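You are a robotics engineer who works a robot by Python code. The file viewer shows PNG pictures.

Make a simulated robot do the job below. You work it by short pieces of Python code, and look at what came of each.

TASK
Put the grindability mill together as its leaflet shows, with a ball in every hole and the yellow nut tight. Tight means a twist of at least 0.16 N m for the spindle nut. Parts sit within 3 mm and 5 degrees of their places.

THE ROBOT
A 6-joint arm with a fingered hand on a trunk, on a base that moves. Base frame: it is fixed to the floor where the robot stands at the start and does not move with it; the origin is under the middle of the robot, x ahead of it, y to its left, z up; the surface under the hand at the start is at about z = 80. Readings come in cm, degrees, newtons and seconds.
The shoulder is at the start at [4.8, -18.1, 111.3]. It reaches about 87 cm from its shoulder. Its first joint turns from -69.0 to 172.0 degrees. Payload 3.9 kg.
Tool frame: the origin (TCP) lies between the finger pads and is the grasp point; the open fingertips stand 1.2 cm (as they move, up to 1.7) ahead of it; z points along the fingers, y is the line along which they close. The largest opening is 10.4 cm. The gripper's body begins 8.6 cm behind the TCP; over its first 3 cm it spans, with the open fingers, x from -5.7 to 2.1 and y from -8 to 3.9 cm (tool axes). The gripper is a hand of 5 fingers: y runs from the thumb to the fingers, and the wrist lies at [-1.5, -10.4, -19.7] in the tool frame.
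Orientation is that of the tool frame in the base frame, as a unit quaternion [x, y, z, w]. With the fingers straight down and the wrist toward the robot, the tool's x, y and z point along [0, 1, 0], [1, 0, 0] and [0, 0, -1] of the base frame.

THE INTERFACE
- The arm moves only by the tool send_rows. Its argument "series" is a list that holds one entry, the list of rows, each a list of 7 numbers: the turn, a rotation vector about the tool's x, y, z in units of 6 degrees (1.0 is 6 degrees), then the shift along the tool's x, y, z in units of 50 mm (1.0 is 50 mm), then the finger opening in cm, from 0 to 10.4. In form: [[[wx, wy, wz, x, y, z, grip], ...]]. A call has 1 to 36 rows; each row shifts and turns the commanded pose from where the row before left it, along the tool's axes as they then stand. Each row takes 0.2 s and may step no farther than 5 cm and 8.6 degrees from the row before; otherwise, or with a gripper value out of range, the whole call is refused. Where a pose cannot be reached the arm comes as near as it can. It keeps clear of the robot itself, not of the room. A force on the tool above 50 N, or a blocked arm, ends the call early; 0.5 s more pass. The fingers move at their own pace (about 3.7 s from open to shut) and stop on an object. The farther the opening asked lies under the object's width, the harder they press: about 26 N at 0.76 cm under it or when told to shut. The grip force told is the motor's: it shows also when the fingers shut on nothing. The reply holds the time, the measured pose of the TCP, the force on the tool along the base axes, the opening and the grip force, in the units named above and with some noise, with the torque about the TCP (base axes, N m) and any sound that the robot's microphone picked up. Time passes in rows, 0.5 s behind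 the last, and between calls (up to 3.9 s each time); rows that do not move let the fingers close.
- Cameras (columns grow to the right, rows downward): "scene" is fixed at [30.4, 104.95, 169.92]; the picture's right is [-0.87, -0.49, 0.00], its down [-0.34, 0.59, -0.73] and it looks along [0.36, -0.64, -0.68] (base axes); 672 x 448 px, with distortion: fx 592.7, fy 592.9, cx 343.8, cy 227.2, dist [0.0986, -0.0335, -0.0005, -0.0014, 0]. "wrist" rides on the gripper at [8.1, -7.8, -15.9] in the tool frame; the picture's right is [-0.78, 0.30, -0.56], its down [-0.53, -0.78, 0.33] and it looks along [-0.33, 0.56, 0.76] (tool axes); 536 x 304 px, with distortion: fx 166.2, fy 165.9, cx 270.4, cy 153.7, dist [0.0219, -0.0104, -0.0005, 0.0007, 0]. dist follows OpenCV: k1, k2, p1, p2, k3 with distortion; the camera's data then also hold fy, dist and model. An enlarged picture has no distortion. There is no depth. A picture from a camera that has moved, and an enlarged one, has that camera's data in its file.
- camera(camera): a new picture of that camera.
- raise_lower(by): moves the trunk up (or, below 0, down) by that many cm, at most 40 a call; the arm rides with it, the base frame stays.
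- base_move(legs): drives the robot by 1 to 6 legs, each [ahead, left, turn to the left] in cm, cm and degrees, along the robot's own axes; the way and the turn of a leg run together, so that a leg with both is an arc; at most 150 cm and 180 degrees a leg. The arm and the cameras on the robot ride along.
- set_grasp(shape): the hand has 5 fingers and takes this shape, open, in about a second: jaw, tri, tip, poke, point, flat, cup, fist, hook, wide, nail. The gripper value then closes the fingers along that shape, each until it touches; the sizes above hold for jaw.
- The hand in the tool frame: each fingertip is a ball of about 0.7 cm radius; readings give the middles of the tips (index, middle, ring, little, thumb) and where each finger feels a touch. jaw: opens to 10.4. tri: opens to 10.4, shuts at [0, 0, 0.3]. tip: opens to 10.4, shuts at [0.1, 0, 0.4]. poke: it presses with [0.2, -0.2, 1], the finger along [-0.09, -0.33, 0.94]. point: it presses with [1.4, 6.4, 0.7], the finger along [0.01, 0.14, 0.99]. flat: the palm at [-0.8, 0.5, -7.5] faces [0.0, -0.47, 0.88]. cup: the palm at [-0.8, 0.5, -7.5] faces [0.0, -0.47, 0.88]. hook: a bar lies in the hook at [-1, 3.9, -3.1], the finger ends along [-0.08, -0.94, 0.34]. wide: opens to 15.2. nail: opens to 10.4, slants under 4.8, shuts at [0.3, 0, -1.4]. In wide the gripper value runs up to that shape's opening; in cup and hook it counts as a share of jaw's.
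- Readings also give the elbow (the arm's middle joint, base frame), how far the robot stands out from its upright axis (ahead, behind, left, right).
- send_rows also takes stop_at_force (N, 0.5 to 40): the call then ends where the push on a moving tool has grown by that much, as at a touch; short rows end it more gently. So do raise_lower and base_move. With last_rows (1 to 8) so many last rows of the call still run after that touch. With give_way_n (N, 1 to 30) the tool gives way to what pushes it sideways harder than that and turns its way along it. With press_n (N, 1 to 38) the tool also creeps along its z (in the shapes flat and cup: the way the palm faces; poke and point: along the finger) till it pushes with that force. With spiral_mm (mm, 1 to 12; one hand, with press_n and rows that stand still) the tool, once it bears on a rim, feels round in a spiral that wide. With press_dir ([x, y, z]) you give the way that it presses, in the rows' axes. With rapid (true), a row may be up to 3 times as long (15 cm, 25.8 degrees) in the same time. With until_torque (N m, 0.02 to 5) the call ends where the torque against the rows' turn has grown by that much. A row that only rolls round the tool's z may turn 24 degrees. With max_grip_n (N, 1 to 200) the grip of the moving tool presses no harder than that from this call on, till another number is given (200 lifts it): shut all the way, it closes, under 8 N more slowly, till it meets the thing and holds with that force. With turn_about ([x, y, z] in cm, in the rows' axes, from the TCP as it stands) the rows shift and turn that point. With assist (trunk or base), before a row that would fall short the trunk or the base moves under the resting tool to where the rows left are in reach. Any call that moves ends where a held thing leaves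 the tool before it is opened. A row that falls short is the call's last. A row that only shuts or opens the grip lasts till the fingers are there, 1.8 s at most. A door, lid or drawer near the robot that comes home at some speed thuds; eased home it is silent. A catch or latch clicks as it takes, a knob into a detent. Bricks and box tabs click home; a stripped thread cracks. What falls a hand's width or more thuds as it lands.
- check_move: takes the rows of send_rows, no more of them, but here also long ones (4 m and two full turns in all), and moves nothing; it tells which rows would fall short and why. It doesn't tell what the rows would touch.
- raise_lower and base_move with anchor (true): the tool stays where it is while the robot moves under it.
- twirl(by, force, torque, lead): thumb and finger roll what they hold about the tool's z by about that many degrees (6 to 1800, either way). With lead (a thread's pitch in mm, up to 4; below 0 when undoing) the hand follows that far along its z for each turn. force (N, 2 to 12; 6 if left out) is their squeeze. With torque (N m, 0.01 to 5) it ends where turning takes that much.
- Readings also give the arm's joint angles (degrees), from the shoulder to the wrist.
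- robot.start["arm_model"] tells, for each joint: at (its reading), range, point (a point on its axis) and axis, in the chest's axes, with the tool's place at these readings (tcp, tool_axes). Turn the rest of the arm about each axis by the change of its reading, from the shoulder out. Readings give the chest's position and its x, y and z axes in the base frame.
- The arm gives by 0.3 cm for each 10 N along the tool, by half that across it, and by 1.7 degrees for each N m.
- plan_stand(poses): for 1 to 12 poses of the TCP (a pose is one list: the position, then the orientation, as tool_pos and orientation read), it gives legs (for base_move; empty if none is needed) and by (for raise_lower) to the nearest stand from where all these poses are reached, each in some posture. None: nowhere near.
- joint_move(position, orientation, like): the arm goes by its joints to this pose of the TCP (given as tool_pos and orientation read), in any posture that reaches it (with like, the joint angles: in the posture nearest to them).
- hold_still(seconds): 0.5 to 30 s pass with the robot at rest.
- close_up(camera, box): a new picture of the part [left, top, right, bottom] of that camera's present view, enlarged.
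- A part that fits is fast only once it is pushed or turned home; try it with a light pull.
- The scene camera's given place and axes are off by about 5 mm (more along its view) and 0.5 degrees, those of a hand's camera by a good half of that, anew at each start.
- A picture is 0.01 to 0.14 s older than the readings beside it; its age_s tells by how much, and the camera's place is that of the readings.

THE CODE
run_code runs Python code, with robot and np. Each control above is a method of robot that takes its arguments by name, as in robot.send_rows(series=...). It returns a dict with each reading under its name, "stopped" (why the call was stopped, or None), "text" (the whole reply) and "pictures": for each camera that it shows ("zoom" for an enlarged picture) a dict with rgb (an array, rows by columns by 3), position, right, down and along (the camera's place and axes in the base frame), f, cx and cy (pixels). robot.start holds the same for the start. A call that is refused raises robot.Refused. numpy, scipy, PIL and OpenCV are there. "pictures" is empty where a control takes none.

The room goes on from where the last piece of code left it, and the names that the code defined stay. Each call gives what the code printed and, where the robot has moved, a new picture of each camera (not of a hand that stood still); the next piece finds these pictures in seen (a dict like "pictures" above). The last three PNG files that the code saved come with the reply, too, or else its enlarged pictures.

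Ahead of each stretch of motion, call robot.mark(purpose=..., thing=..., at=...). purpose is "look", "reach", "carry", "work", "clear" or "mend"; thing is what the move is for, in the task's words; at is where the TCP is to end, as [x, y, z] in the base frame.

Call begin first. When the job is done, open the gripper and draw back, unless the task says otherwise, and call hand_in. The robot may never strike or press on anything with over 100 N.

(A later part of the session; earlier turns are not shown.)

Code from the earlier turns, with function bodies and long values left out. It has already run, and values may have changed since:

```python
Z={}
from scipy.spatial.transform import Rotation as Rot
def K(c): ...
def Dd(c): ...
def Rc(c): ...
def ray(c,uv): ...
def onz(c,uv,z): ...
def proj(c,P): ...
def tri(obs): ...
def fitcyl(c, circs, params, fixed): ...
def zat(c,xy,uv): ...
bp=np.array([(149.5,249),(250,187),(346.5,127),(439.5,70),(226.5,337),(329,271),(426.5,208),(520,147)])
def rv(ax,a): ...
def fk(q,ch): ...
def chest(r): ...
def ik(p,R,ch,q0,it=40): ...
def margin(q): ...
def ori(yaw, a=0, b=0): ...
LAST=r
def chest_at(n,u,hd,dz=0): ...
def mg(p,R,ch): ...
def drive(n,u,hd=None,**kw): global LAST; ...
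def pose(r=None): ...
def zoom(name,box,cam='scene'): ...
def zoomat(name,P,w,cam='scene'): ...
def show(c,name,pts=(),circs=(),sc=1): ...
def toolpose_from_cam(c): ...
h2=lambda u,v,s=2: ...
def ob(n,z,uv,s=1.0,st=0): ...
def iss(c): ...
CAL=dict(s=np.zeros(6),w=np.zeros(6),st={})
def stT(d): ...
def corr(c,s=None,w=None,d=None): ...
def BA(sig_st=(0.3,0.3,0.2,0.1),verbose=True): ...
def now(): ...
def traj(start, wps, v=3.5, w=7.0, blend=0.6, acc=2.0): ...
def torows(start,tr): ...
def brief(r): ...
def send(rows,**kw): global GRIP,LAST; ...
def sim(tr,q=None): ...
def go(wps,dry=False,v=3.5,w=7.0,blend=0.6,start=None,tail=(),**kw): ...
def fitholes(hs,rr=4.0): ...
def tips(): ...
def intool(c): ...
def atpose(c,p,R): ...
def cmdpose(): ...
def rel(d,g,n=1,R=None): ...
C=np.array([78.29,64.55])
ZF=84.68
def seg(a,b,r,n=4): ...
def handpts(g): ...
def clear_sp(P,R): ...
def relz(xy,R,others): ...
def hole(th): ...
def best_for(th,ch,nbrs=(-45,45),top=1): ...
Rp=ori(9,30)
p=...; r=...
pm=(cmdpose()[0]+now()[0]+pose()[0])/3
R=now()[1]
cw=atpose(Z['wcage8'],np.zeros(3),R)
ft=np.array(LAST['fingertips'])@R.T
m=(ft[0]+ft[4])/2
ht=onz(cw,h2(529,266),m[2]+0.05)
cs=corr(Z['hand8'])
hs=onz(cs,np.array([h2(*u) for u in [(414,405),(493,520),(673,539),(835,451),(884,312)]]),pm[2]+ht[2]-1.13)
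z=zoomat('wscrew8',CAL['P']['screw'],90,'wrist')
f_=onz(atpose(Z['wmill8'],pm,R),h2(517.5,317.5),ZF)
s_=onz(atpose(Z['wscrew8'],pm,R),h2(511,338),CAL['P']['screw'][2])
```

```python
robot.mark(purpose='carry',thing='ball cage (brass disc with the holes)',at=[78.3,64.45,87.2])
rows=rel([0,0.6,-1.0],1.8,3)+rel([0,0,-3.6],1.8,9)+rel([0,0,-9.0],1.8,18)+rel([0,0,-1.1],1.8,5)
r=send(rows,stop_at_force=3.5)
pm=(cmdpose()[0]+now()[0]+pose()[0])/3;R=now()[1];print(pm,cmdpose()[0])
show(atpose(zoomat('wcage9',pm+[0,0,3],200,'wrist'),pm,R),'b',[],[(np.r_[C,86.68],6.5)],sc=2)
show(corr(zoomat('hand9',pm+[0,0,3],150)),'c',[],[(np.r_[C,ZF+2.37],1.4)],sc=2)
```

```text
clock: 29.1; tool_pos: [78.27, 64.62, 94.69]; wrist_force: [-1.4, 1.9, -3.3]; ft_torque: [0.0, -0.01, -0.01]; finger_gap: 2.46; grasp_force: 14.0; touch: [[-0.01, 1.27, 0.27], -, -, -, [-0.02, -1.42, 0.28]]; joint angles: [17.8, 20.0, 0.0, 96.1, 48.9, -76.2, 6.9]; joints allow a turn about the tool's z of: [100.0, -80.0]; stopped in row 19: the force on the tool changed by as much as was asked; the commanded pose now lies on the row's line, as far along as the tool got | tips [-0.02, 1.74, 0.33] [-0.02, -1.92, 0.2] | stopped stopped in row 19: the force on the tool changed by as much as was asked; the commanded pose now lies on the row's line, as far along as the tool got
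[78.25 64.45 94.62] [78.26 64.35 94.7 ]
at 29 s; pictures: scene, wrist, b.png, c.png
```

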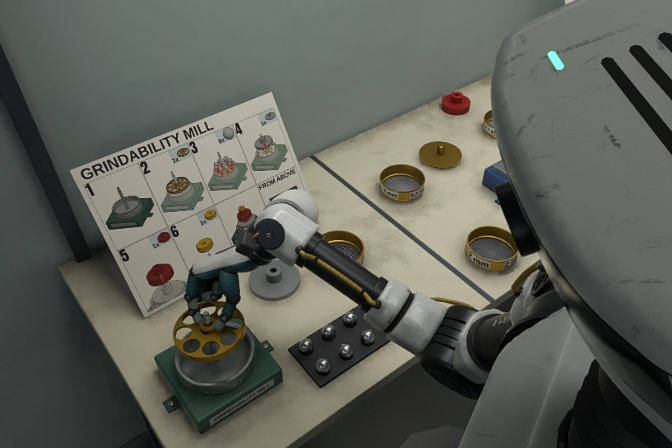

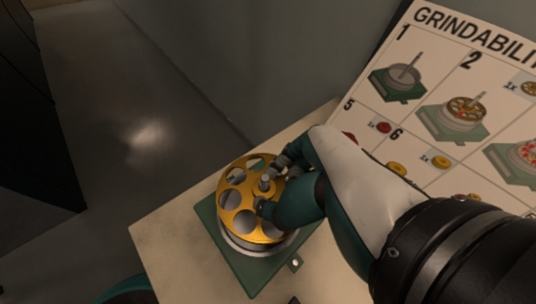

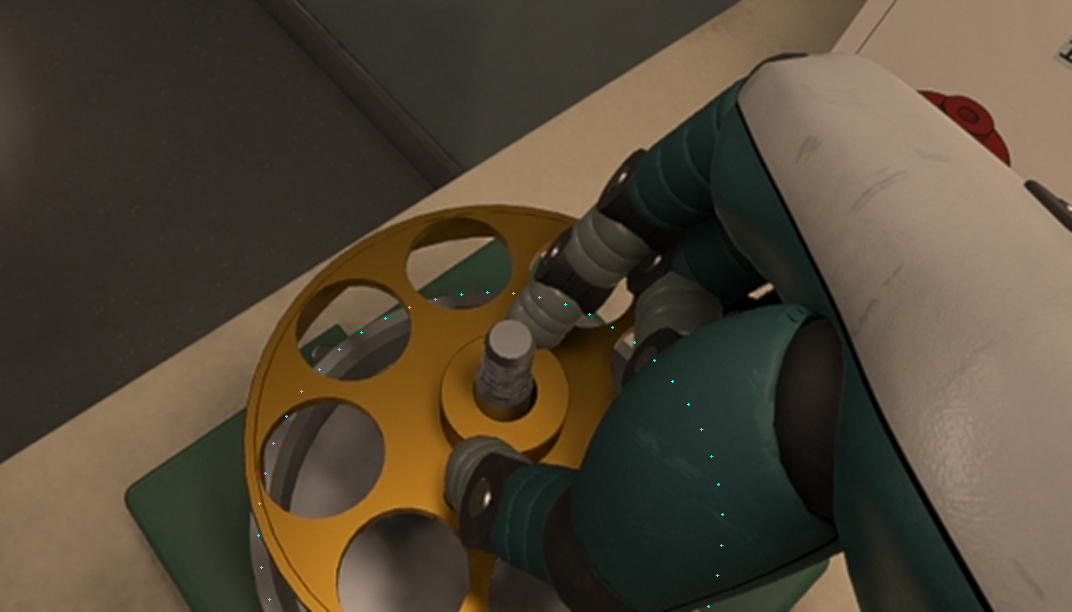

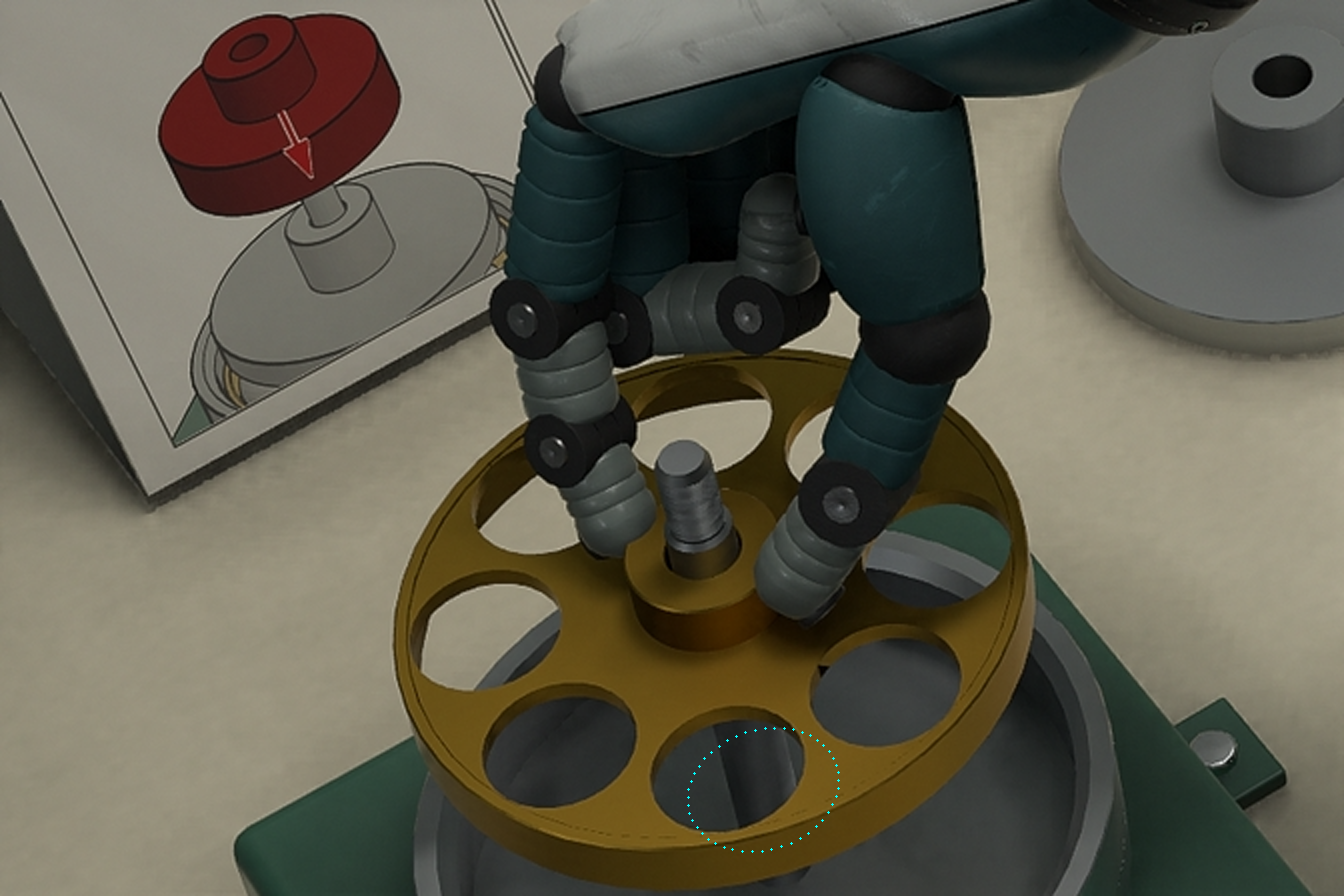

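```python
rows=rel([-0.06,0.11,-0.8],1.8,2)+rel([-0.03,0.06,-5.7],1.8,12)+rel([0,0,-0.95],1.8,4)
r=send(rows,stop_at_force=8)
pm=(cmdpose()[0]+now()[0]+pose()[0])/3;R=now()[1];print(pm,cmdpose()[0])
show(atpose(zoomat('wcage9',pm+[0,0,1],200,'wrist'),pm,R),'b',[],[(np.r_[C,86.68],6.5)],sc=2)
show(corr(zoomat('hand9',pm+[0,0,3],150)),'c',[],[(np.r_[C,ZF+2.37],1.4)],sc=2)
```

```text
clock: 33.1; tool_pos: [78.24, 64.57, 87.58]; wrist_force: [0.1, 0.5, 0.6]; ft_torque: [0.01, 0.03, -0.02]; finger_gap: 2.41; grasp_force: 14.2; touch: [[0.04, 1.29, 0.32], -, -, -, [-0.01, -1.32, 0.25]]; joint angles: [16.6, 17.1, 0.0, 85.5, 48.9, -68.1, -2.2]; joints allow a turn about the tool's z of: [140.0, -60.0] | tips [-0.02, 1.74, 0.33] [0.01, -1.94, 0.3] | stopped None
[78.24 64.53 87.44] [78.23 64.54 87.28]
at 33 s; pictures: scene, wrist, b.png, c.png
```

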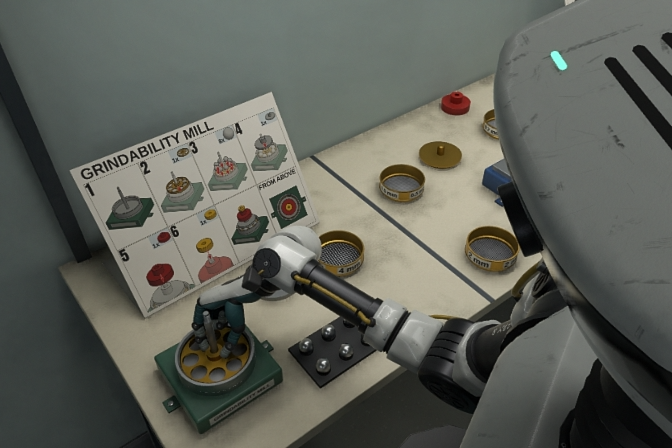

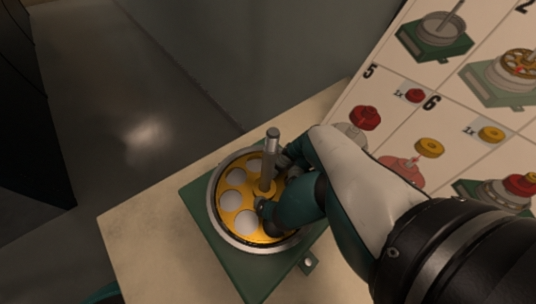

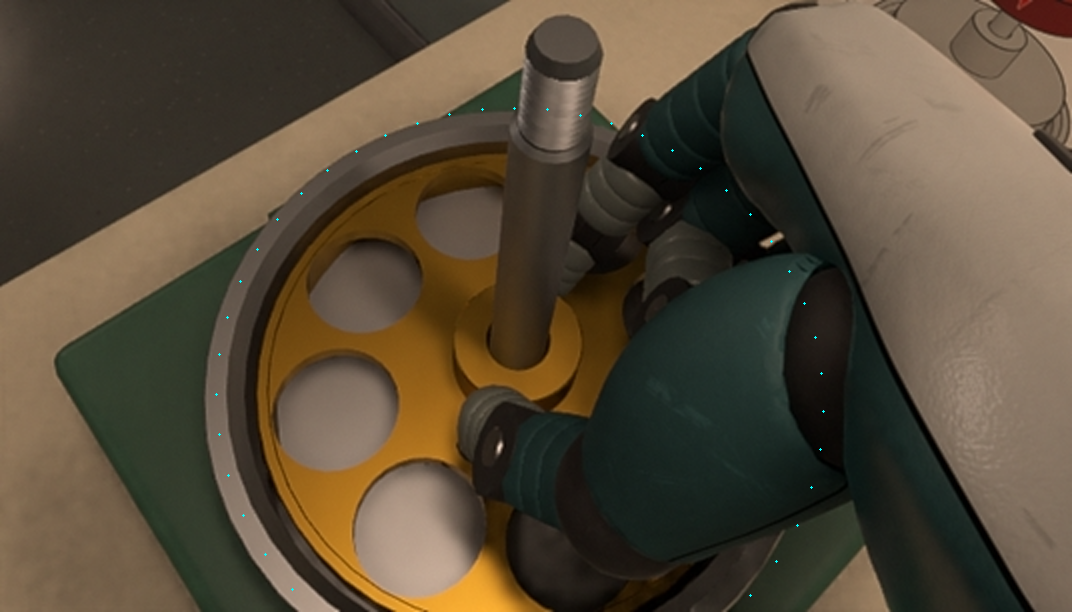

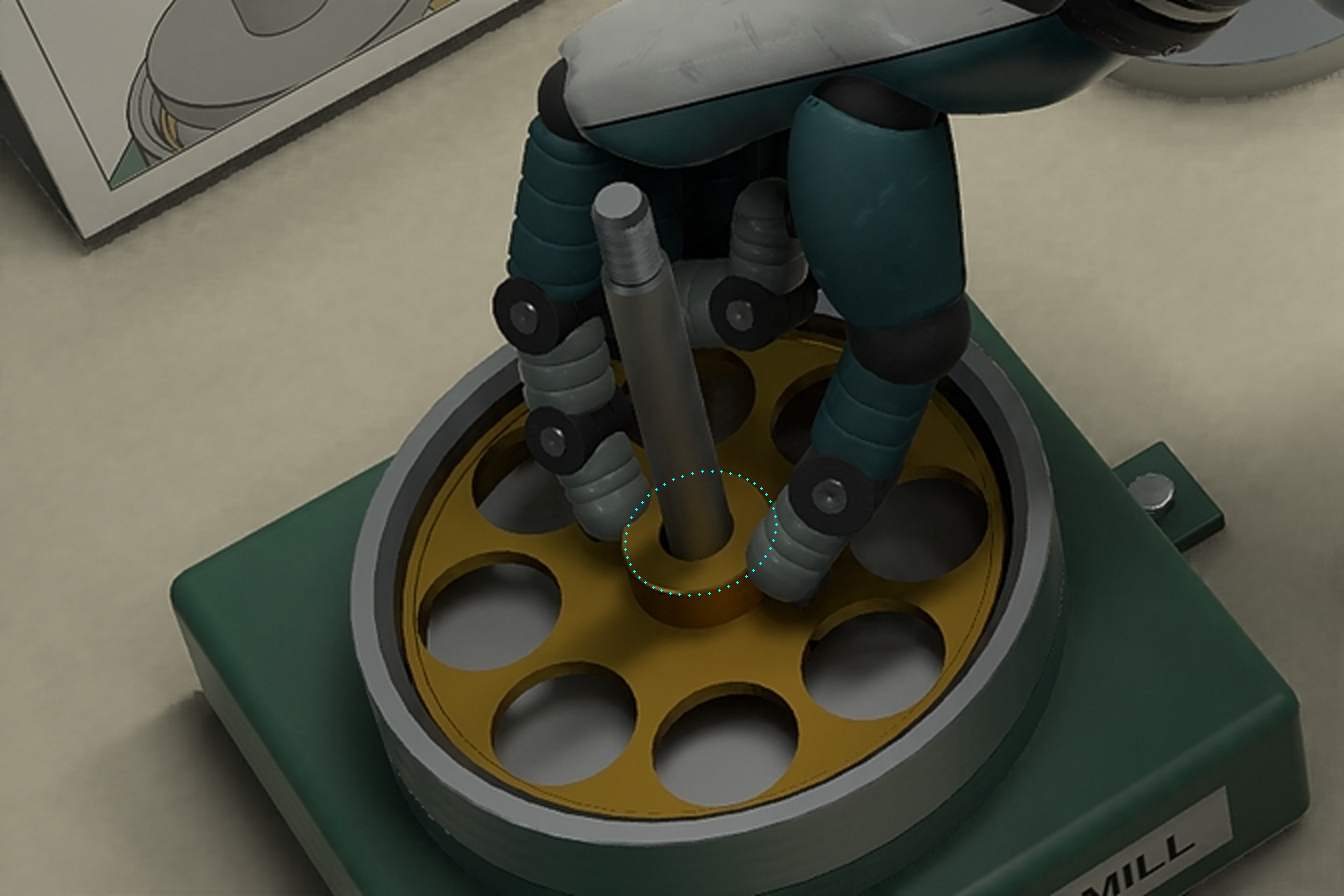

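```python
cs=corr(Z['hand9'])
hs=onz(cs,np.array([h2(*u) for u in [(490,610),(564,724),(724,744),(872,659),(919,523)]]),ZF+1.24);print(fitholes(hs))
cw=atpose(Z['wcage9'],cmdpose()[0],R)
hs=onz(cw,np.array([h2(*u) for u in [(364,281),(337,410),(419,527)]]),ZF+1.24);print(fitholes(hs))
BALL=[np.r_[CAL['P']['b%d'%i][:2],81.85] for i in range(8)]
BALL=[onz(corr(Z['balls']),bp[i],81.92) for i in range(8)];print(np.array(BALL))
ch=chest(LAST);TIP=np.array([0,-0.08,0.28])
def U(th): return np.array([np.cos(np.radians(th)),np.sin(np.radians(th)),0])
def trclear(tr,ball=True):
    sp=[];rim=[]
    for p,R,g in tr:
        H=np.r_[handpts(max(g,2.3)),[np.r_[TIP,1.27]]] if ball else handpts(max(g,2.3));Q=H[:,:3]@R.T+p-OFF;d=np.hypot(Q[:,0]-C[0],Q[:,1]-C[1])
        sp.append((np.hypot(d,np.maximum(Q[:,2]-96.3,0))-0.6-H[:,3]).min())
        rim.append((np.hypot(np.maximum(d-6.5,0),np.maximum(Q[:,2]-87.25,0))-H[:,3]).min())
    return np.round(sp,1),np.round(rim,1)
def pickclear(i,R,left):
    H=handpts(3.9);Q=(H[:,:3]-TIP)@R.T+BALL[i]
    return min([(np.linalg.norm(Q-BALL[j],axis=1)-1.27-H[:,3]).min() for j in left if j!=i]+[9])
OFF=np.array([-0.17,0.15,0.0])
PLAN=[(4,225,(-10,10)),(5,180,(-40,12)),(6,270,(0,10)),(7,315,(15,10)),(3,0,(45,10)),(2,45,(10,-27)),(1,90,(35,-26)),(0,135,(48,-28))]
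left=list(range(8));done=[]
for i,th,(y,a) in PLAN:
    R=ori(y,a);z=relz(hole(th),R,[hole(t) for t in done])
    print(i,th,'z',round(z,2),'cl',round(clear_sp(np.r_[hole(th),z],R),1),'mg',round(mg(np.r_[hole(th),z],R,ch)),round(mg(np.r_[hole(th),91.5]+2*U(th),R,ch)))
    print('   pick',[(yy,aa,round(min(mg(BALL[i],ori(yy,aa),ch),mg(BALL[i]+[1,1,7],ori(yy,aa),ch))),round(float(pickclear(i,ori(yy,aa),left)),1)) for yy,aa in [(-30,10),(-10,10),(10,10),(30,10),(30,0),(30,-10),(40,-20)]])
    left.remove(i);done.append(th)
```

```text
(array([78.37, 64.57, 43.67]), np.float64(0.034168190668055765))
(array([78.06, 64.69, 43.74]), np.float64(0.044846594305146426))
[[67.65 53.24 81.92]
 [65.72 48.64 81.92]
 [63.81 44.01 81.92]
 [61.87 39.41 81.92]
 [62.84 55.26 81.92]
 [60.9  50.63 81.92]
 [58.98 46.02 81.92]
 [57.07 41.39 81.92]]
4 225 z 87.45 cl 1.9 mg 30 34
   pick [(-30, 10, 24, 0.1), (-10, 10, 24, 0.2), (10, 10, 26, 1.1), (30, 10, 31, 1.0), (30, 0, 26, 1.2), (30, -10, 23, 1.3), (40, -20, 22, 0.9)]
5 180 z 87.5 cl 1.2 mg 15 14
   pick [(-30, 10, 24, 0.1), (-10, 10, 24, 0.2), (10, 10, 28, 1.1), (30, 10, 33, 1.0), (30, 0, 27, 1.2), (30, -10, 24, 1.2), (40, -20, 22, 0.8)]
6 270 z 87.59 cl 2.7 mg 34 39
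   pick [(-30, 10, 25, 0.1), (-10, 10, 28, 0.2), (10, 10, 28, 1.1), (30, 10, 37, 1.0), (30, 0, 30, 1.2), (30, -10, 27, 1.3), (40, -20, 26, 0.9)]
7 315 z 87.86 cl 2.1 mg 35 37
   pick [(-30, 10, 0, 0.1), (-10, 10, -1, 0.2), (10, 10, 0, 1.1), (30, 10, 32, 1.5), (30, 0, -2, 2.0), (30, -10, -1, 2.0), (40, -20, -1, 2.5)]
3 0 z 87.59 cl 1.5 mg 34 31
   pick [(-30, 10, 36, 3.3), (-10, 10, 35, 3.0), (10, 10, 42, 2.1), (30, 10, 54, 1.2), (30, 0, 45, 1.0), (30, -10, 37, 0.8), (40, -20, 32, 0.1)]
2 45 z 87.55 cl 1.1 mg 9 7
   pick [(-30, 10, 33, 3.3), (-10, 10, 35, 3.1), (10, 10, 40, 2.2), (30, 10, 48, 1.2), (30, 0, 40, 1.0), (30, -10, 35, 0.8), (40, -20, 33, 0.1)]
1 90 z 87.47 cl 1.5 mg 13 8
   pick [(-30, 10, 32, 3.2), (-10, 10, 33, 3.0), (10, 10, 37, 2.2), (30, 10, 45, 1.2), (30, 0, 38, 1.0), (30, -10, 33, 0.8), (40, -20, 31, 0.1)]
0 135 z 87.67 cl 1.3 mg 19 15
   pick [(-30, 10, 33, 9.0), (-10, 10, 33, 9.0), (10, 10, 36, 9.0), (30, 10, 43, 9.0), (30, 0, 37, 9.0), (30, -10, 32, 9.0), (40, -20, 30, 9.0)]
at 33 s; pictures: scene, wrist
```

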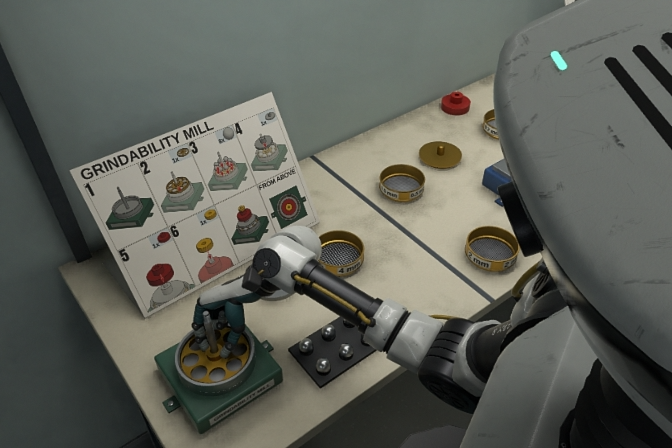

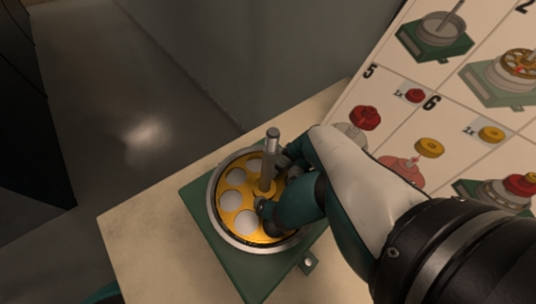

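```python
OFF=np.array([-0.22,0.14,0.0]);TH0=-1.3
def tcp(P,R): return np.array(P,float)+OFF-R@TIP
st=cmdpose();Rk=ori(15,10);i=4
wps=[(st[0]+[0.3,-2,3],ori(9,29),3.9,1.8),(np.array([76.5,57.5,92]),ori(10,24),3.9,2.8),(tcp(BALL[i]+[1,0,6],Rk),Rk,3.9),(tcp(BALL[i]+[0,0,3],Rk),Rk,3.9,2.2),(tcp(BALL[i],Rk),Rk,3.9,1.2)]
tr=go(wps,dry=True,start=st);print(trclear(tr,False));print(sim(tr)[:,:8])
```

```text
14 every row is in reach
fingertips at the last pose, as now bent (base frame): [[64.4, 55.9, 81.9], [63.0, 53.6, 87.7], [63.3, 51.8, 88.1], [63.4, 50.5, 88.4], [60.9, 54.9, 81.9]]
(array([ 0.4,  1. ,  1.9,  3.1,  4.7,  5.8,  7.3,  9.4, 11.5, 12.6, 12.9, 12.9, 12.9, 12.9]), array([-0.6,  0.6,  1.8,  2.7,  3.2,  2.8,  3. ,  4.6,  6.1,  7. ,  7. ,  7. ,  7. ,  7. ]))
[[ 17.1   17.84  84.66  49.68 -68.24  -2.62   0.01  40.84]
 [ 17.5   19.18  85.86  50.29 -69.53  -1.72   0.    42.18]
 [ 17.55  21.29  87.53  51.24 -70.83  -0.89   0.    44.17]
 [ 16.47  24.53  89.79  52.63 -71.51  -0.63   0.    43.49]
 [ 13.81  28.15  93.13  53.87 -71.29  -0.49   0.    43.71]
 [  8.18  31.2   98.73  53.68 -69.55   0.04   0.    45.27]
 [  1.11  34.11 104.82  52.44 -66.54   0.75   0.    39.18]
 [ -6.24  37.14 110.19  50.53 -62.66   1.6    0.    33.81]
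 [-12.58  39.21 113.6   48.17 -58.64   2.02   0.    30.4 ]
 [-15.24  38.36 113.21  46.72 -56.19   0.36   0.    30.79]
 [-15.5   36.46 111.24  46.22 -55.12  -2.04   0.    32.76]
 [-15.08  34.81 109.29  45.96 -54.57  -4.14   0.    34.71]
 [-14.64  33.53 107.64  45.82 -54.14  -5.83   0.    36.36]
 [-14.47  33.05 106.99  45.77 -53.95  -6.47   0.    37.01]]
at 33 s; pictures: scene, wrist
```

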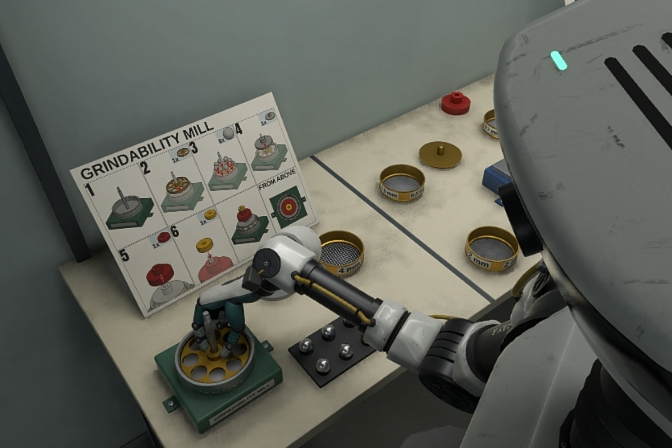

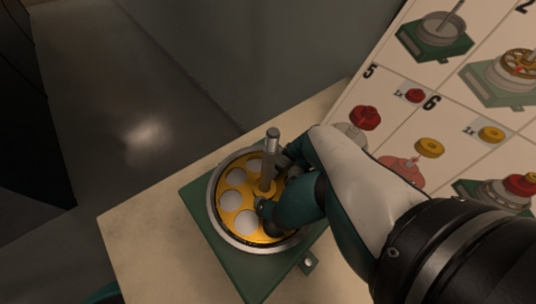

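```python
robot.mark(purpose='clear',thing='ball cage (brass disc with the holes)',at=st[0].round(1).tolist())
r=send(rel([0,0,0],3.9))
st=cmdpose()
robot.mark(purpose='reach',thing='ball',at=tcp(BALL[i],Rk).round(1).tolist())
wps=wps[:3]+[(tcp(BALL[i]+[0,0,2.0],Rk),Rk,3.9,1.8)]
r=go(wps,start=st)
def look_ball(i):
    p,R=cmdpose();print('cmd',p,'cam',now()[0],'read',pose()[0])
    ft=p+np.array(LAST['fingertips'])@R.T;B=BALL[i]+OFF
    z=zoomat('wb',(B+p)/2,100,'wrist');c=atpose(z,p,R);d=B-c['position'];d/=np.linalg.norm(d);e1=np.cross(d,[1,0,0]);e1/=np.linalg.norm(e1);e2=np.cross(d,e1)
    show(c,'a',[ft[0],ft[4],B]+[B+1.275*(np.cos(t)*e1+np.sin(t)*e2) for t in np.arange(12)*np.pi/6],sc=2)
    show(corr(zoomat('sb',BALL[i]+[0,0,2],110)),'b',[ft[0]-OFF,ft[4]-OFF,BALL[i]])
    return c
cw=look_ball(i)
```

```text
clock: 34.4; tool_pos: [78.14, 64.58, 87.25]; wrist_force: [0.2, -0.1, 0.4]; mean force: [0.07, -0.58, 1.78]; ft_torque: [0.02, -0.02, -0.02]; finger_gap: 3.92; grasp_force: 0.0; touch: [[-0.12, 2.79, 1.23], -, -, -, -]; joint angles: [16.5, 17.0, 0.0, 85.2, 48.8, -68.0, -2.4]; joints allow a turn about the tool's z of: [140.0, -60.0] | tips [0.0, 2.63, 0.36] [0.09, -2.85, 0.23] | stopped None
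clock: 37.7; tool_pos: [62.7, 55.42, 84.34]; wrist_force: [0.5, 0.2, 1.3]; ft_torque: [-0.01, 0.04, -0.02]; finger_gap: 3.71; grasp_force: 0.1; joint angles: [-15.5, 35.7, 0.0, 111.2, 45.8, -55.1, -2.6]; joints allow a turn about the tool's z of: [130.0, -100.0] | tips [0.0, 2.63, 0.36] [0.07, -2.78, 0.32] | stopped None
cmd [62.7  55.35 84.2 ] cam [62.8  55.26 84.25] read [62.7  55.42 84.34]
at 38 s; pictures: scene, wrist, a.png, b.png
```

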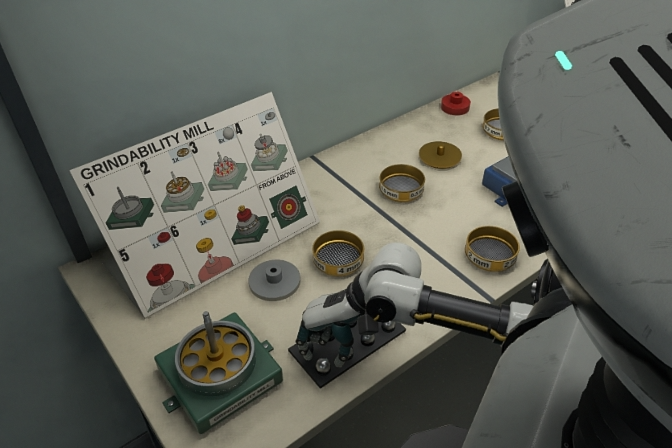

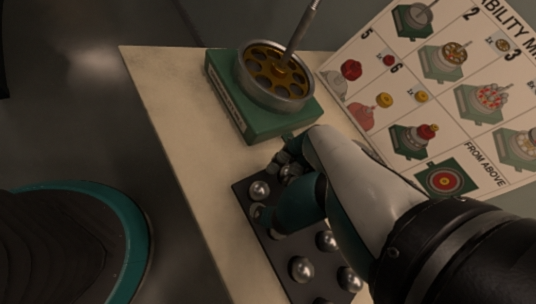

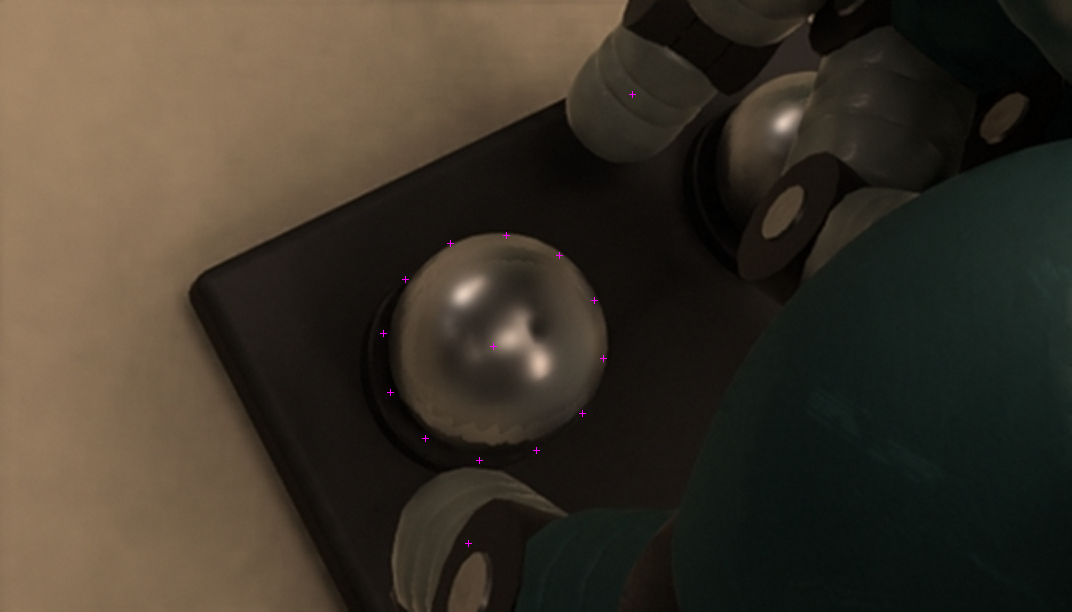

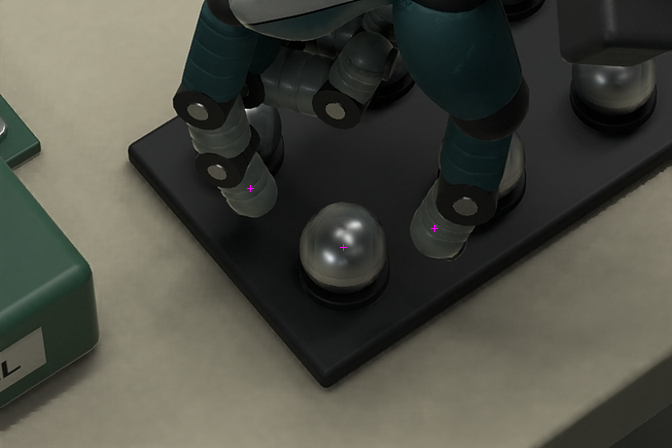

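```python
CC=np.array([78.33,64.56])
def holeP(th,z): return np.r_[CC,z]+4.0*U(th+TH0)
show(corr(zoomat('sm',np.r_[C,87],100)),'c',[],[(holeP(t,ZF+1.24),1.35) for t in range(0,360,45)],sc=2)
B=onz(cw,h2(499,339),81.95);print(B-BALL[i])
st=cmdpose()
r=go([(B-Rk@TIP,Rk,3.9,1.0)],start=st,tail=rel([0,0,0],1.6,2),max_grip_n=9)
def held(): return 1.9<LAST['finger_gap']<2.8 and LAST['grasp_force']>4
def carry_wps(th,Rk,Rh,z,via=(),out=1.0):
    p=cmdpose()[0];g=1.6
    return [(p+[0,0,3],Rk,g,1.5)]+[(tcp(P,R),R,g) for P,R in via]+[(tcp(holeP(th,90.8)+out*U(th),Rh),Rh,g,2.8),(tcp(holeP(th,89.2),Rh),Rh,g,1.8),(tcp(holeP(th,z),Rh),Rh,g,1.0)]
def look_hole(th):
    p,R=cmdpose();print('cmd',p,'cam',now()[0],'read',pose()[0])
    ft=p+np.array(LAST['fingertips'])@R.T;m=(ft[0]+ft[4])/2;print('pinch centre - hole',m-OFF-holeP(th,0))
    c=atpose(zoomat('wh',m,130,'wrist'),p,R)
    show(c,'a',[ft[0],ft[4],m],[(holeP(t,ZF+1.24)+OFF,1.35) for t in range(0,360,45)]+[(np.r_[C,86.68]+OFF,6.5)],sc=2)
    show(corr(zoomat('sh',np.r_[C,88],110)),'b',[m-OFF],[(holeP(t,ZF+1.24),1.35) for t in range(0,360,45)],sc=2)
    return c
if held():
    th=270;Rh=ori(3,10);z=87.05
    wps=carry_wps(th,Rk,Rh,z,via=[(BALL[i]+[3,0.5,8],ori(12,10)),([75,57.5,91.5],ori(5,10))])
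    st=cmdpose();tr=go(wps,dry=True,start=st);cl=trclear(tr);print(cl)
    if cl[0].min()>1:
        robot.mark(purpose='carry',thing='ball',at=wps[-1][0].round(1).tolist())
        go(wps,start=st);cw=look_hole(th)
```

```text
[-0.12  0.13  0.03]
clock: 40.3; tool_pos: [62.89, 55.33, 82.28]; wrist_force: [0.2, 0.4, -0.2]; mean force: [-0.19, -0.03, 0.22]; ft_torque: [-0.01, -0.01, 0.02]; finger_gap: 2.17; grasp_force: 9.5; touch: [[0.16, 1.3, 0.38], -, -, -, [-0.03, -1.27, 0.26]]; joint angles: [-14.5, 32.4, 0.0, 107.8, 44.2, -54.3, -5.6]; joints allow a turn about the tool's z of: [130.0, -100.0] | tips [0.12, 1.73, 0.4] [-0.04, -1.84, 0.3] | stopped None
13 every row is in reach
fingertips at the last pose, as now bent (base frame): [[79.8, 60.9, 86.9], [77.9, 58.9, 92.6], [77.6, 57.1, 93.0], [77.6, 55.9, 93.4], [76.3, 60.6, 87.0]]
(array([12.8, 12.8, 12.4, 11.2,  9.2,  7. ,  5.5,  4.6,  3.1,  2.3,  2.1,  2.1,  2.1]), array([ 6.9,  6.9,  6.7,  6.5,  5.6,  4. ,  3.2,  2.6,  1.9,  0.7, -0.3, -1.2, -1.3]))
clock: 43.4; tool_pos: [78.06, 60.8, 87.44]; wrist_force: [-0.8, -0.8, 3.6]; ft_torque: [-0.04, 0.1, -0.02]; finger_gap: 2.14; grasp_force: 8.9; touch: [[-0.07, 1.26, 0.2], -, -, -, [-0.33, -1.36, 0.47]]; joint angles: [14.3, 11.6, 0.0, 91.5, 21.5, -69.0, 0.6]; joints allow a turn about the tool's z of: [140.0, -90.0] | tips [0.0, 1.77, 0.52] [-0.06, -1.82, 0.26] | stopped None
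cmd [78.08 60.6  87.33] cam [78.15 60.68 87.3 ] read [78.06 60.8  87.44]
pinch centre - hole [ 0.03 -0.07 86.94]
at 43 s; pictures: scene, wrist, c.png, a.png, b.png
```

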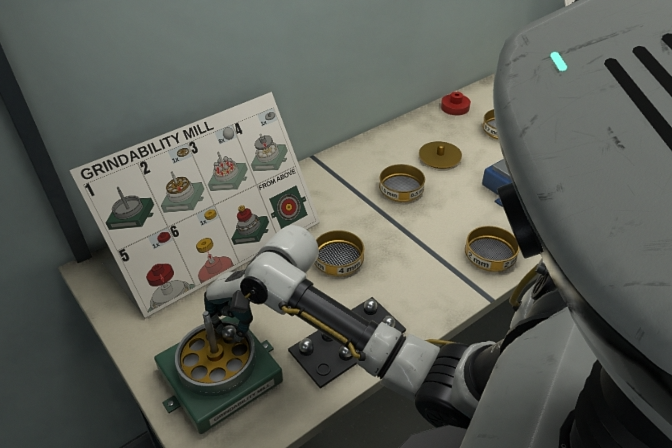

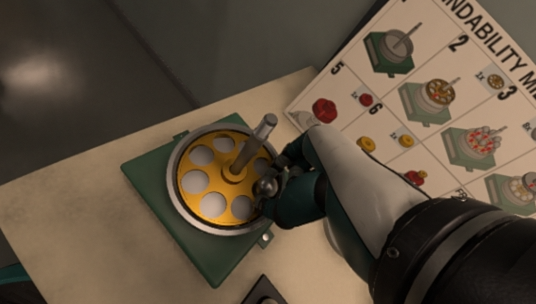

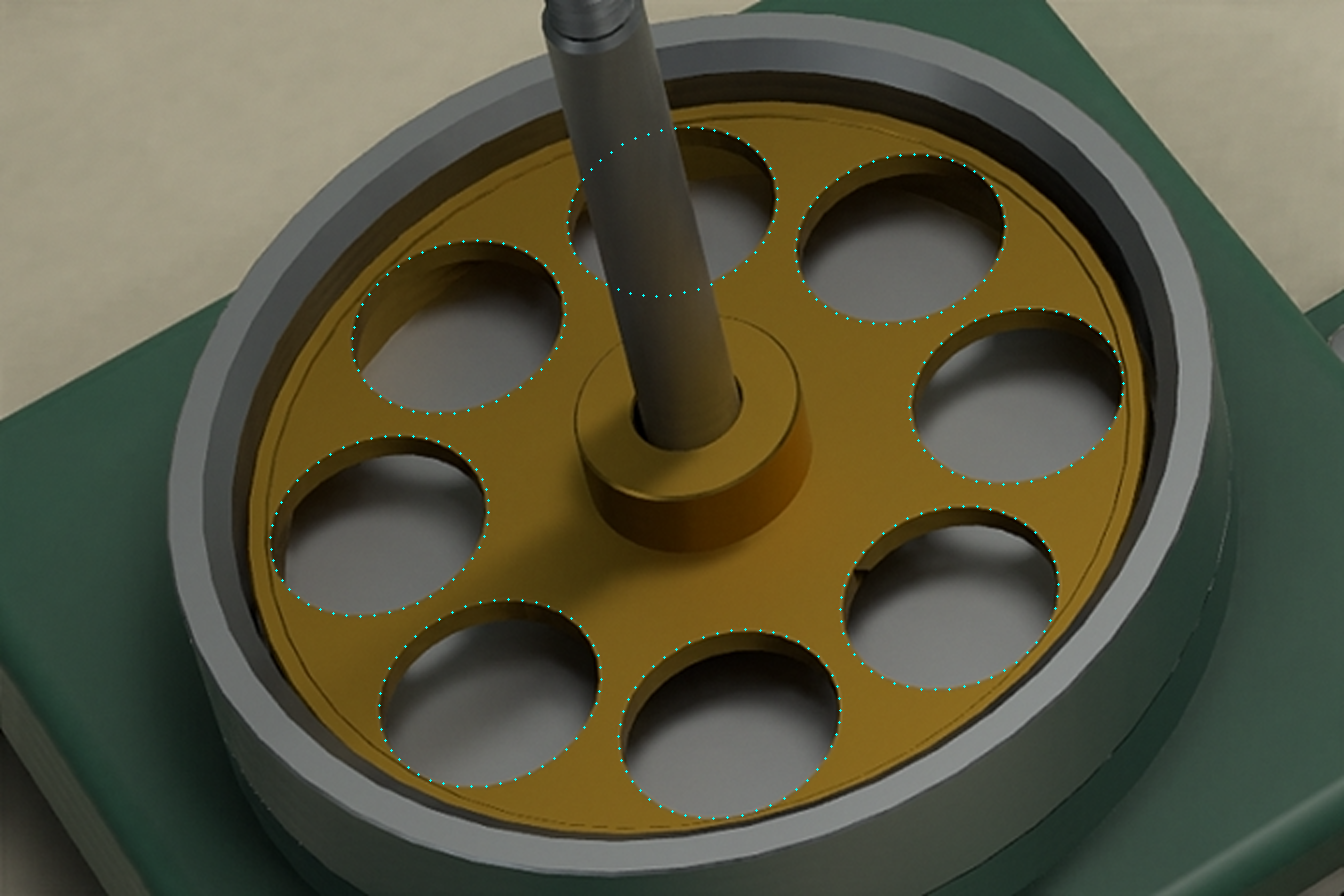

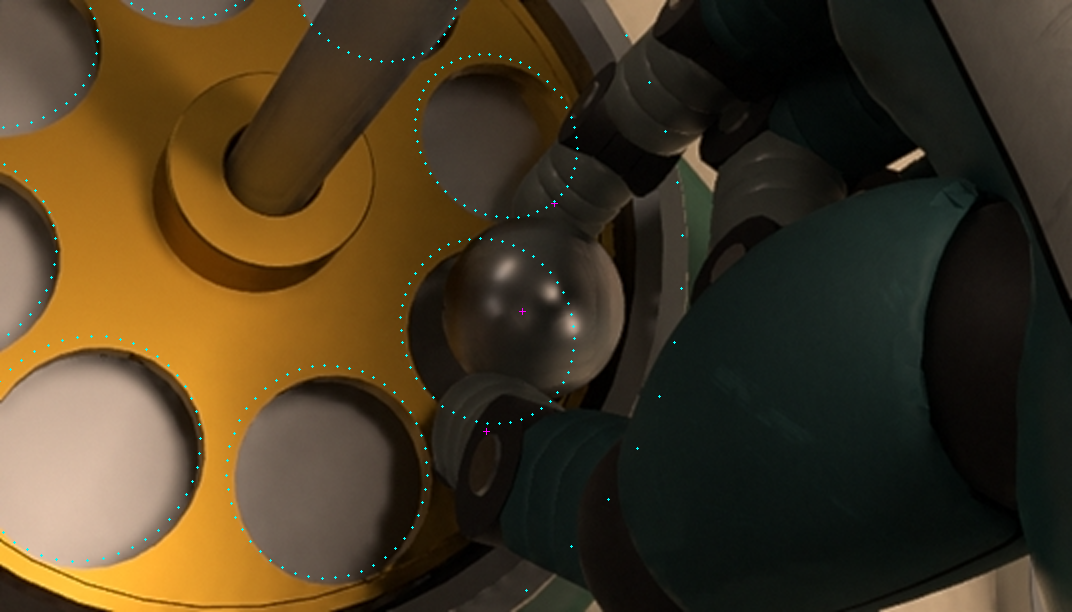

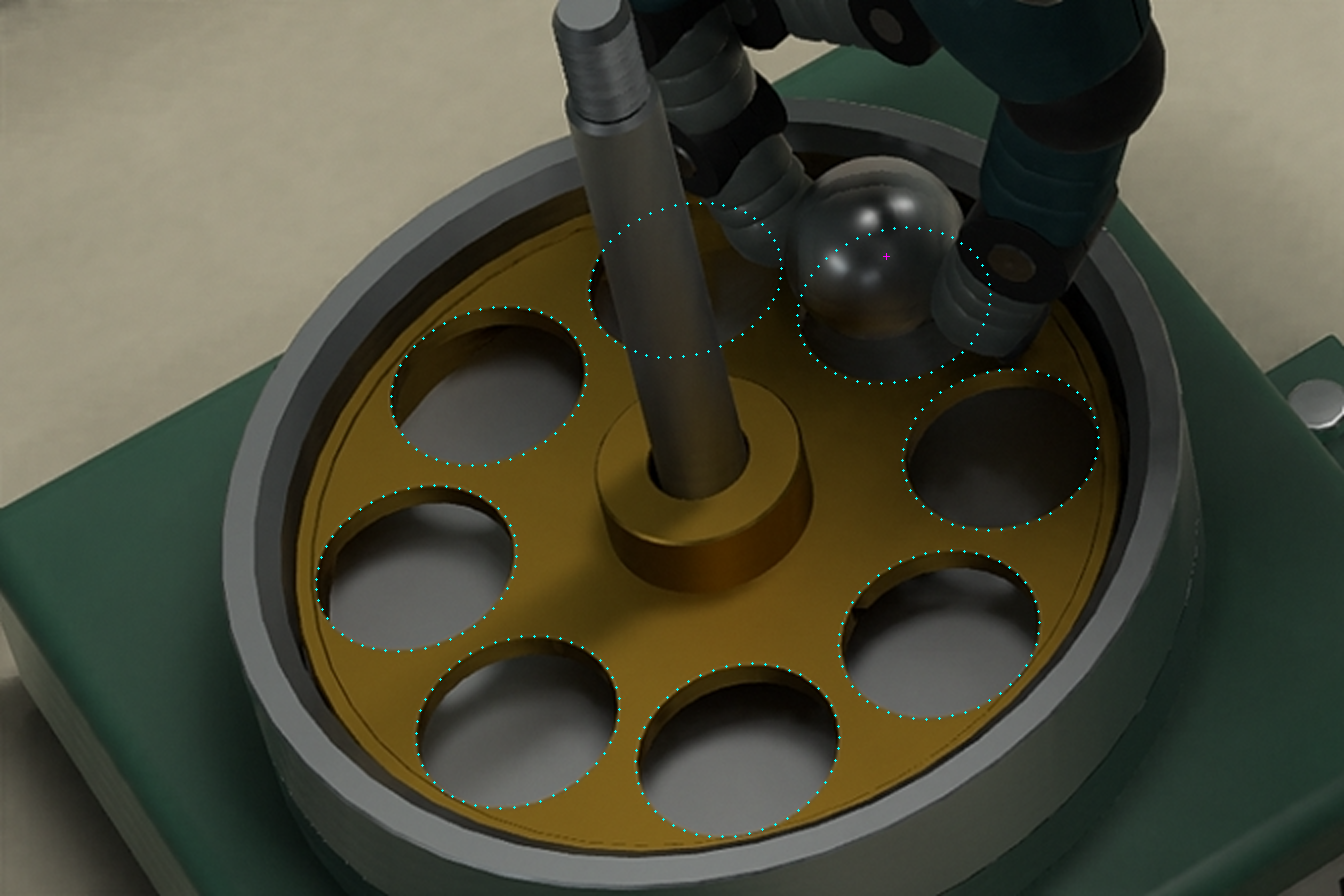

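```python
def release_and_reach(th,i,Rk,via=(),out=1.5,rise=0.15,dry=False,mincl=0.7):
    p,Rh=cmdpose();p=p+[0,0,rise]
    wps=[(np.r_[p[:2],89.6]+0.3*U(th),Rh,3.1,1.5),(np.r_[p[:2],91.3]+out*U(th),Rh,3.1,2.2)]+[(tcp(P,R),R,3.8) for P,R in via]+[(tcp(BALL[i]+[1,0.5,6.5],Rk),Rk,3.8),(tcp(BALL[i]+[0,0,3.3],Rk),Rk,3.8,2.2),(tcp(BALL[i],Rk)+BOFF,Rk,3.8,1.1)]
    tr=go(wps,dry=True,start=(p,Rh));cl=trclear(tr,False);s=sim(tr);print(cl,s[:,6].max(),s[:,7].min())
    if dry or cl[0].min()<mincl or s[:,6].max()>0.1: print('NOT MOVED');return
    robot.mark(purpose='clear',thing='ball',at=p.round(1).tolist())
    send(rel([0,0,rise],3.1,1))
    robot.mark(purpose='reach',thing='ball',at=wps[-1][0].round(1).tolist())
    go(wps,start=cmdpose())
    c=look_ball(i)
    show(corr(zoomat('sm',np.r_[C,87],110)),'c',[],[(holeP(t,ZF+1.24),1.35) for t in range(0,360,45)])
    return c
BOFF=np.array([0.1,-0.05,0.05])
Rk=ori(10,10);i=5
cw=release_and_reach(270,i,Rk,via=[([74.5,56.5,91.5],ori(5,10))],rise=0.25)
```

```text
14 every row is in reach
fingertips at the last pose, as now bent (base frame): [[62.6, 51.2, 81.5], [61.0, 49.0, 87.6], [61.1, 47.2, 87.9], [61.2, 45.9, 88.2], [59.1, 50.5, 81.6]]
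(array([ 2.8,  3.3,  4.2,  5.4,  7. ,  9.2, 11.8, 14.7, 16.6, 17.4, 17.5, 17.5, 17.5, 17.5]), array([-0.4,  0.9,  2.3,  3.1,  3.6,  5. ,  7.1,  9.5, 11.1, 11.6, 11.7, 11.6, 11.6, 11.6])) 0.006679295877714123 29.38331071722274
clock: 44.8; tool_pos: [78.17, 60.57, 87.52]; wrist_force: [0.4, 0.8, 0.1]; ft_torque: [0.0, 0.01, 0.01]; finger_gap: 3.04; grasp_force: 0.1; joint angles: [14.3, 11.8, 0.0, 92.0, 21.7, -69.4, 0.8]; joints allow a turn about the tool's z of: [140.0, -90.0] | tips [-0.01, 2.25, 0.42] [-0.11, -2.36, 0.29] | stopped None
clock: 48.8; tool_pos: [60.78, 50.69, 82.33]; wrist_force: [-0.2, 0.2, 0.9]; ft_torque: [0.01, -0.03, 0.0]; finger_gap: 3.65; grasp_force: 0.1; joint angles: [-21.3, 42.7, 0.0, 107.3, 49.1, -44.5, 1.0]; joints allow a turn about the tool's z of: [130.0, -110.0] | tips [0.02, 2.61, 0.4] [-0.04, -2.76, 0.25] | stopped None
cmd [60.85 50.75 82.19] cam [60.66 50.59 82.14] read [60.78 50.69 82.33]
at 49 s; pictures: scene, wrist, a.png, b.png, c.png
```

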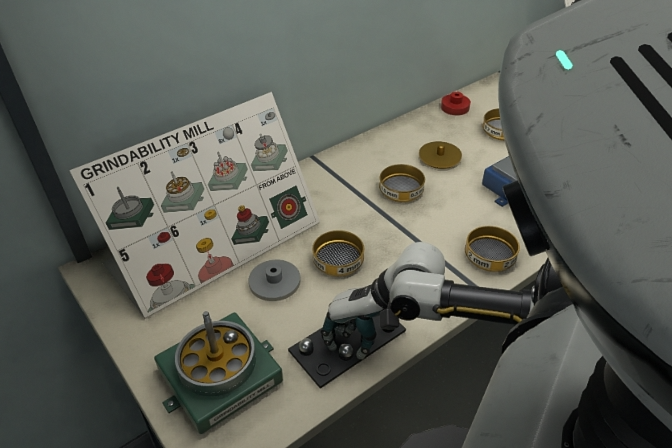

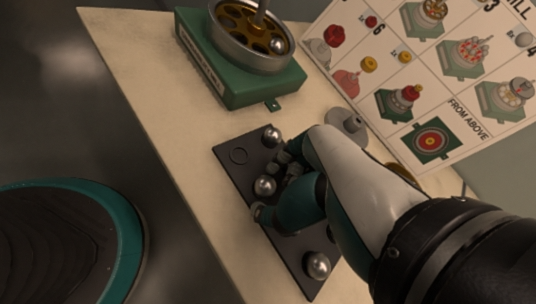

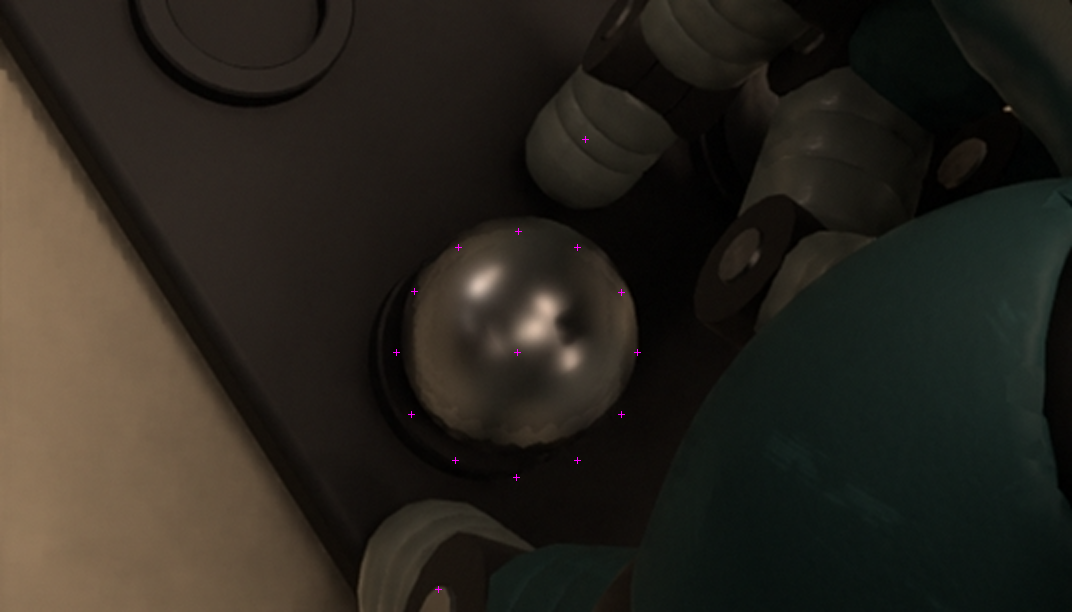

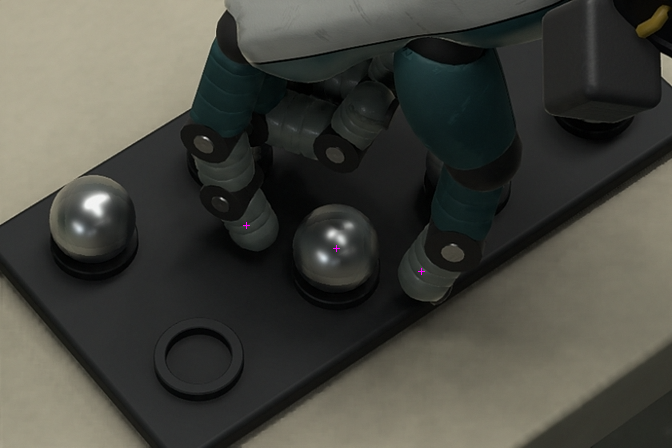

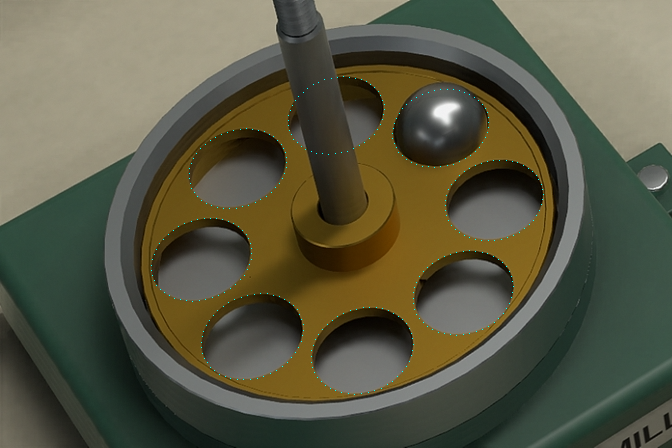

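```python
DONE=[270]
def grip_and_carry(i,uv,th,Rh,via,out=1.0,extra=0.25,mincl=0.8):
    global cw
    p,R=cmdpose();B=onz(cw,h2(*uv),81.95);d=B-R@TIP-p;print('corr',d)
    z=relz(hole(th+TH0),Rh,[hole(t+TH0) for t in DONE])+extra;print('z',z)
    wps=carry_wps(th,Rk,Rh,z,via,out);tr=go(wps,dry=True,start=(p,R));cl=trclear(tr);s=sim(tr);print(cl,s[:,6].max(),s[:,7].min())
    if cl[0].min()<mincl or s[:,6].max()>0.1 or np.linalg.norm(d)>0.6: print('NOT MOVED');return
    send(rel(d,1.6)+rel([0,0,0],1.6,3),max_grip_n=9)
    if not held(): print('NOT HELD');return
    wps=carry_wps(th,Rk,Rh,z,via,out)
    robot.mark(purpose='carry',thing='ball',at=wps[-1][0].round(1).tolist())
    go(wps,start=cmdpose());cw=look_hole(th)
for y in (-10,-20,-30,-40):
    R=ori(y,10);print(y,relz(hole(224),R,[hole(269)]),mg(np.r_[hole(224),88],R,ch))
grip_and_carry(5,(520,332),225,ori(-20,10),via=[(BALL[5]+[3,2,8],ori(0,10))])
```

```text
-10 87.81504635344447 30.051046307397524
-20 87.91979814515695 26.40050237418814
-30 87.90879415523607 22.89496002928349
-40 87.78016385202726 19.76619259543414
corr [0.11 0.07 0.04]
z 88.16837753318923
13 every row is in reach
fingertips at the last pose, as now bent (base frame): [[77.8, 61.0, 88.2], [74.3, 60.4, 93.0], [73.4, 58.8, 93.6], [72.8, 57.8, 94.0], [72.8, 62.8, 88.2]]
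(array([17.5, 17.5, 17.1, 15.8, 13.9, 11.6,  9.3,  7. ,  5. ,  3.3,  2.4,  2.1,  2.1]), array([11.6, 11.6, 11.3, 10.6,  9.4,  7.5,  5.2,  3.3,  2.3,  1.9,  0.8, -0. , -0.4])) 0.015934071267606868 26.003024187528062
clock: 50.1; tool_pos: [60.97, 50.73, 82.44]; wrist_force: [-0.8, 0.2, 0.8]; mean force: [-0.02, -0.01, 0.4]; ft_torque: [0.0, 0.03, 0.0]; finger_gap: 2.0; grasp_force: 9.1; touch: [[0.06, 1.21, 0.36], -, -, -, [-0.03, -1.43, 0.27]]; joint angles: [-20.7, 42.1, 0.0, 107.2, 48.7, -45.2, 1.0]; joints allow a turn about the tool's z of: [130.0, -110.0] | tips [0.09, 1.58, 0.44] [-0.02, -1.82, 0.29] | stopped None
clock: 53.3; tool_pos: [75.47, 61.82, 88.59]; wrist_force: [-0.5, 0.0, -1.3]; ft_torque: [0.0, 0.03, -0.01]; finger_gap: 2.02; grasp_force: 8.8; touch: [[0.04, 1.23, 0.29], -, -, -, [-0.14, -1.32, 0.29]]; joint angles: [7.9, 2.7, 0.0, 100.2, -2.7, -69.9, 24.6]; joints allow a turn about the tool's z of: [110.0, -180.0] | tips [-0.02, 1.59, 0.44] [-0.02, -1.82, 0.29] | stopped None
cmd [75.34 61.81 88.47] cam [75.52 61.87 88.48] read [75.47 61.82 88.59]
pinch centre - hole [ 0.03 -0.05 88.11]
at 53 s; pictures: scene, wrist, a.png, b.png
```

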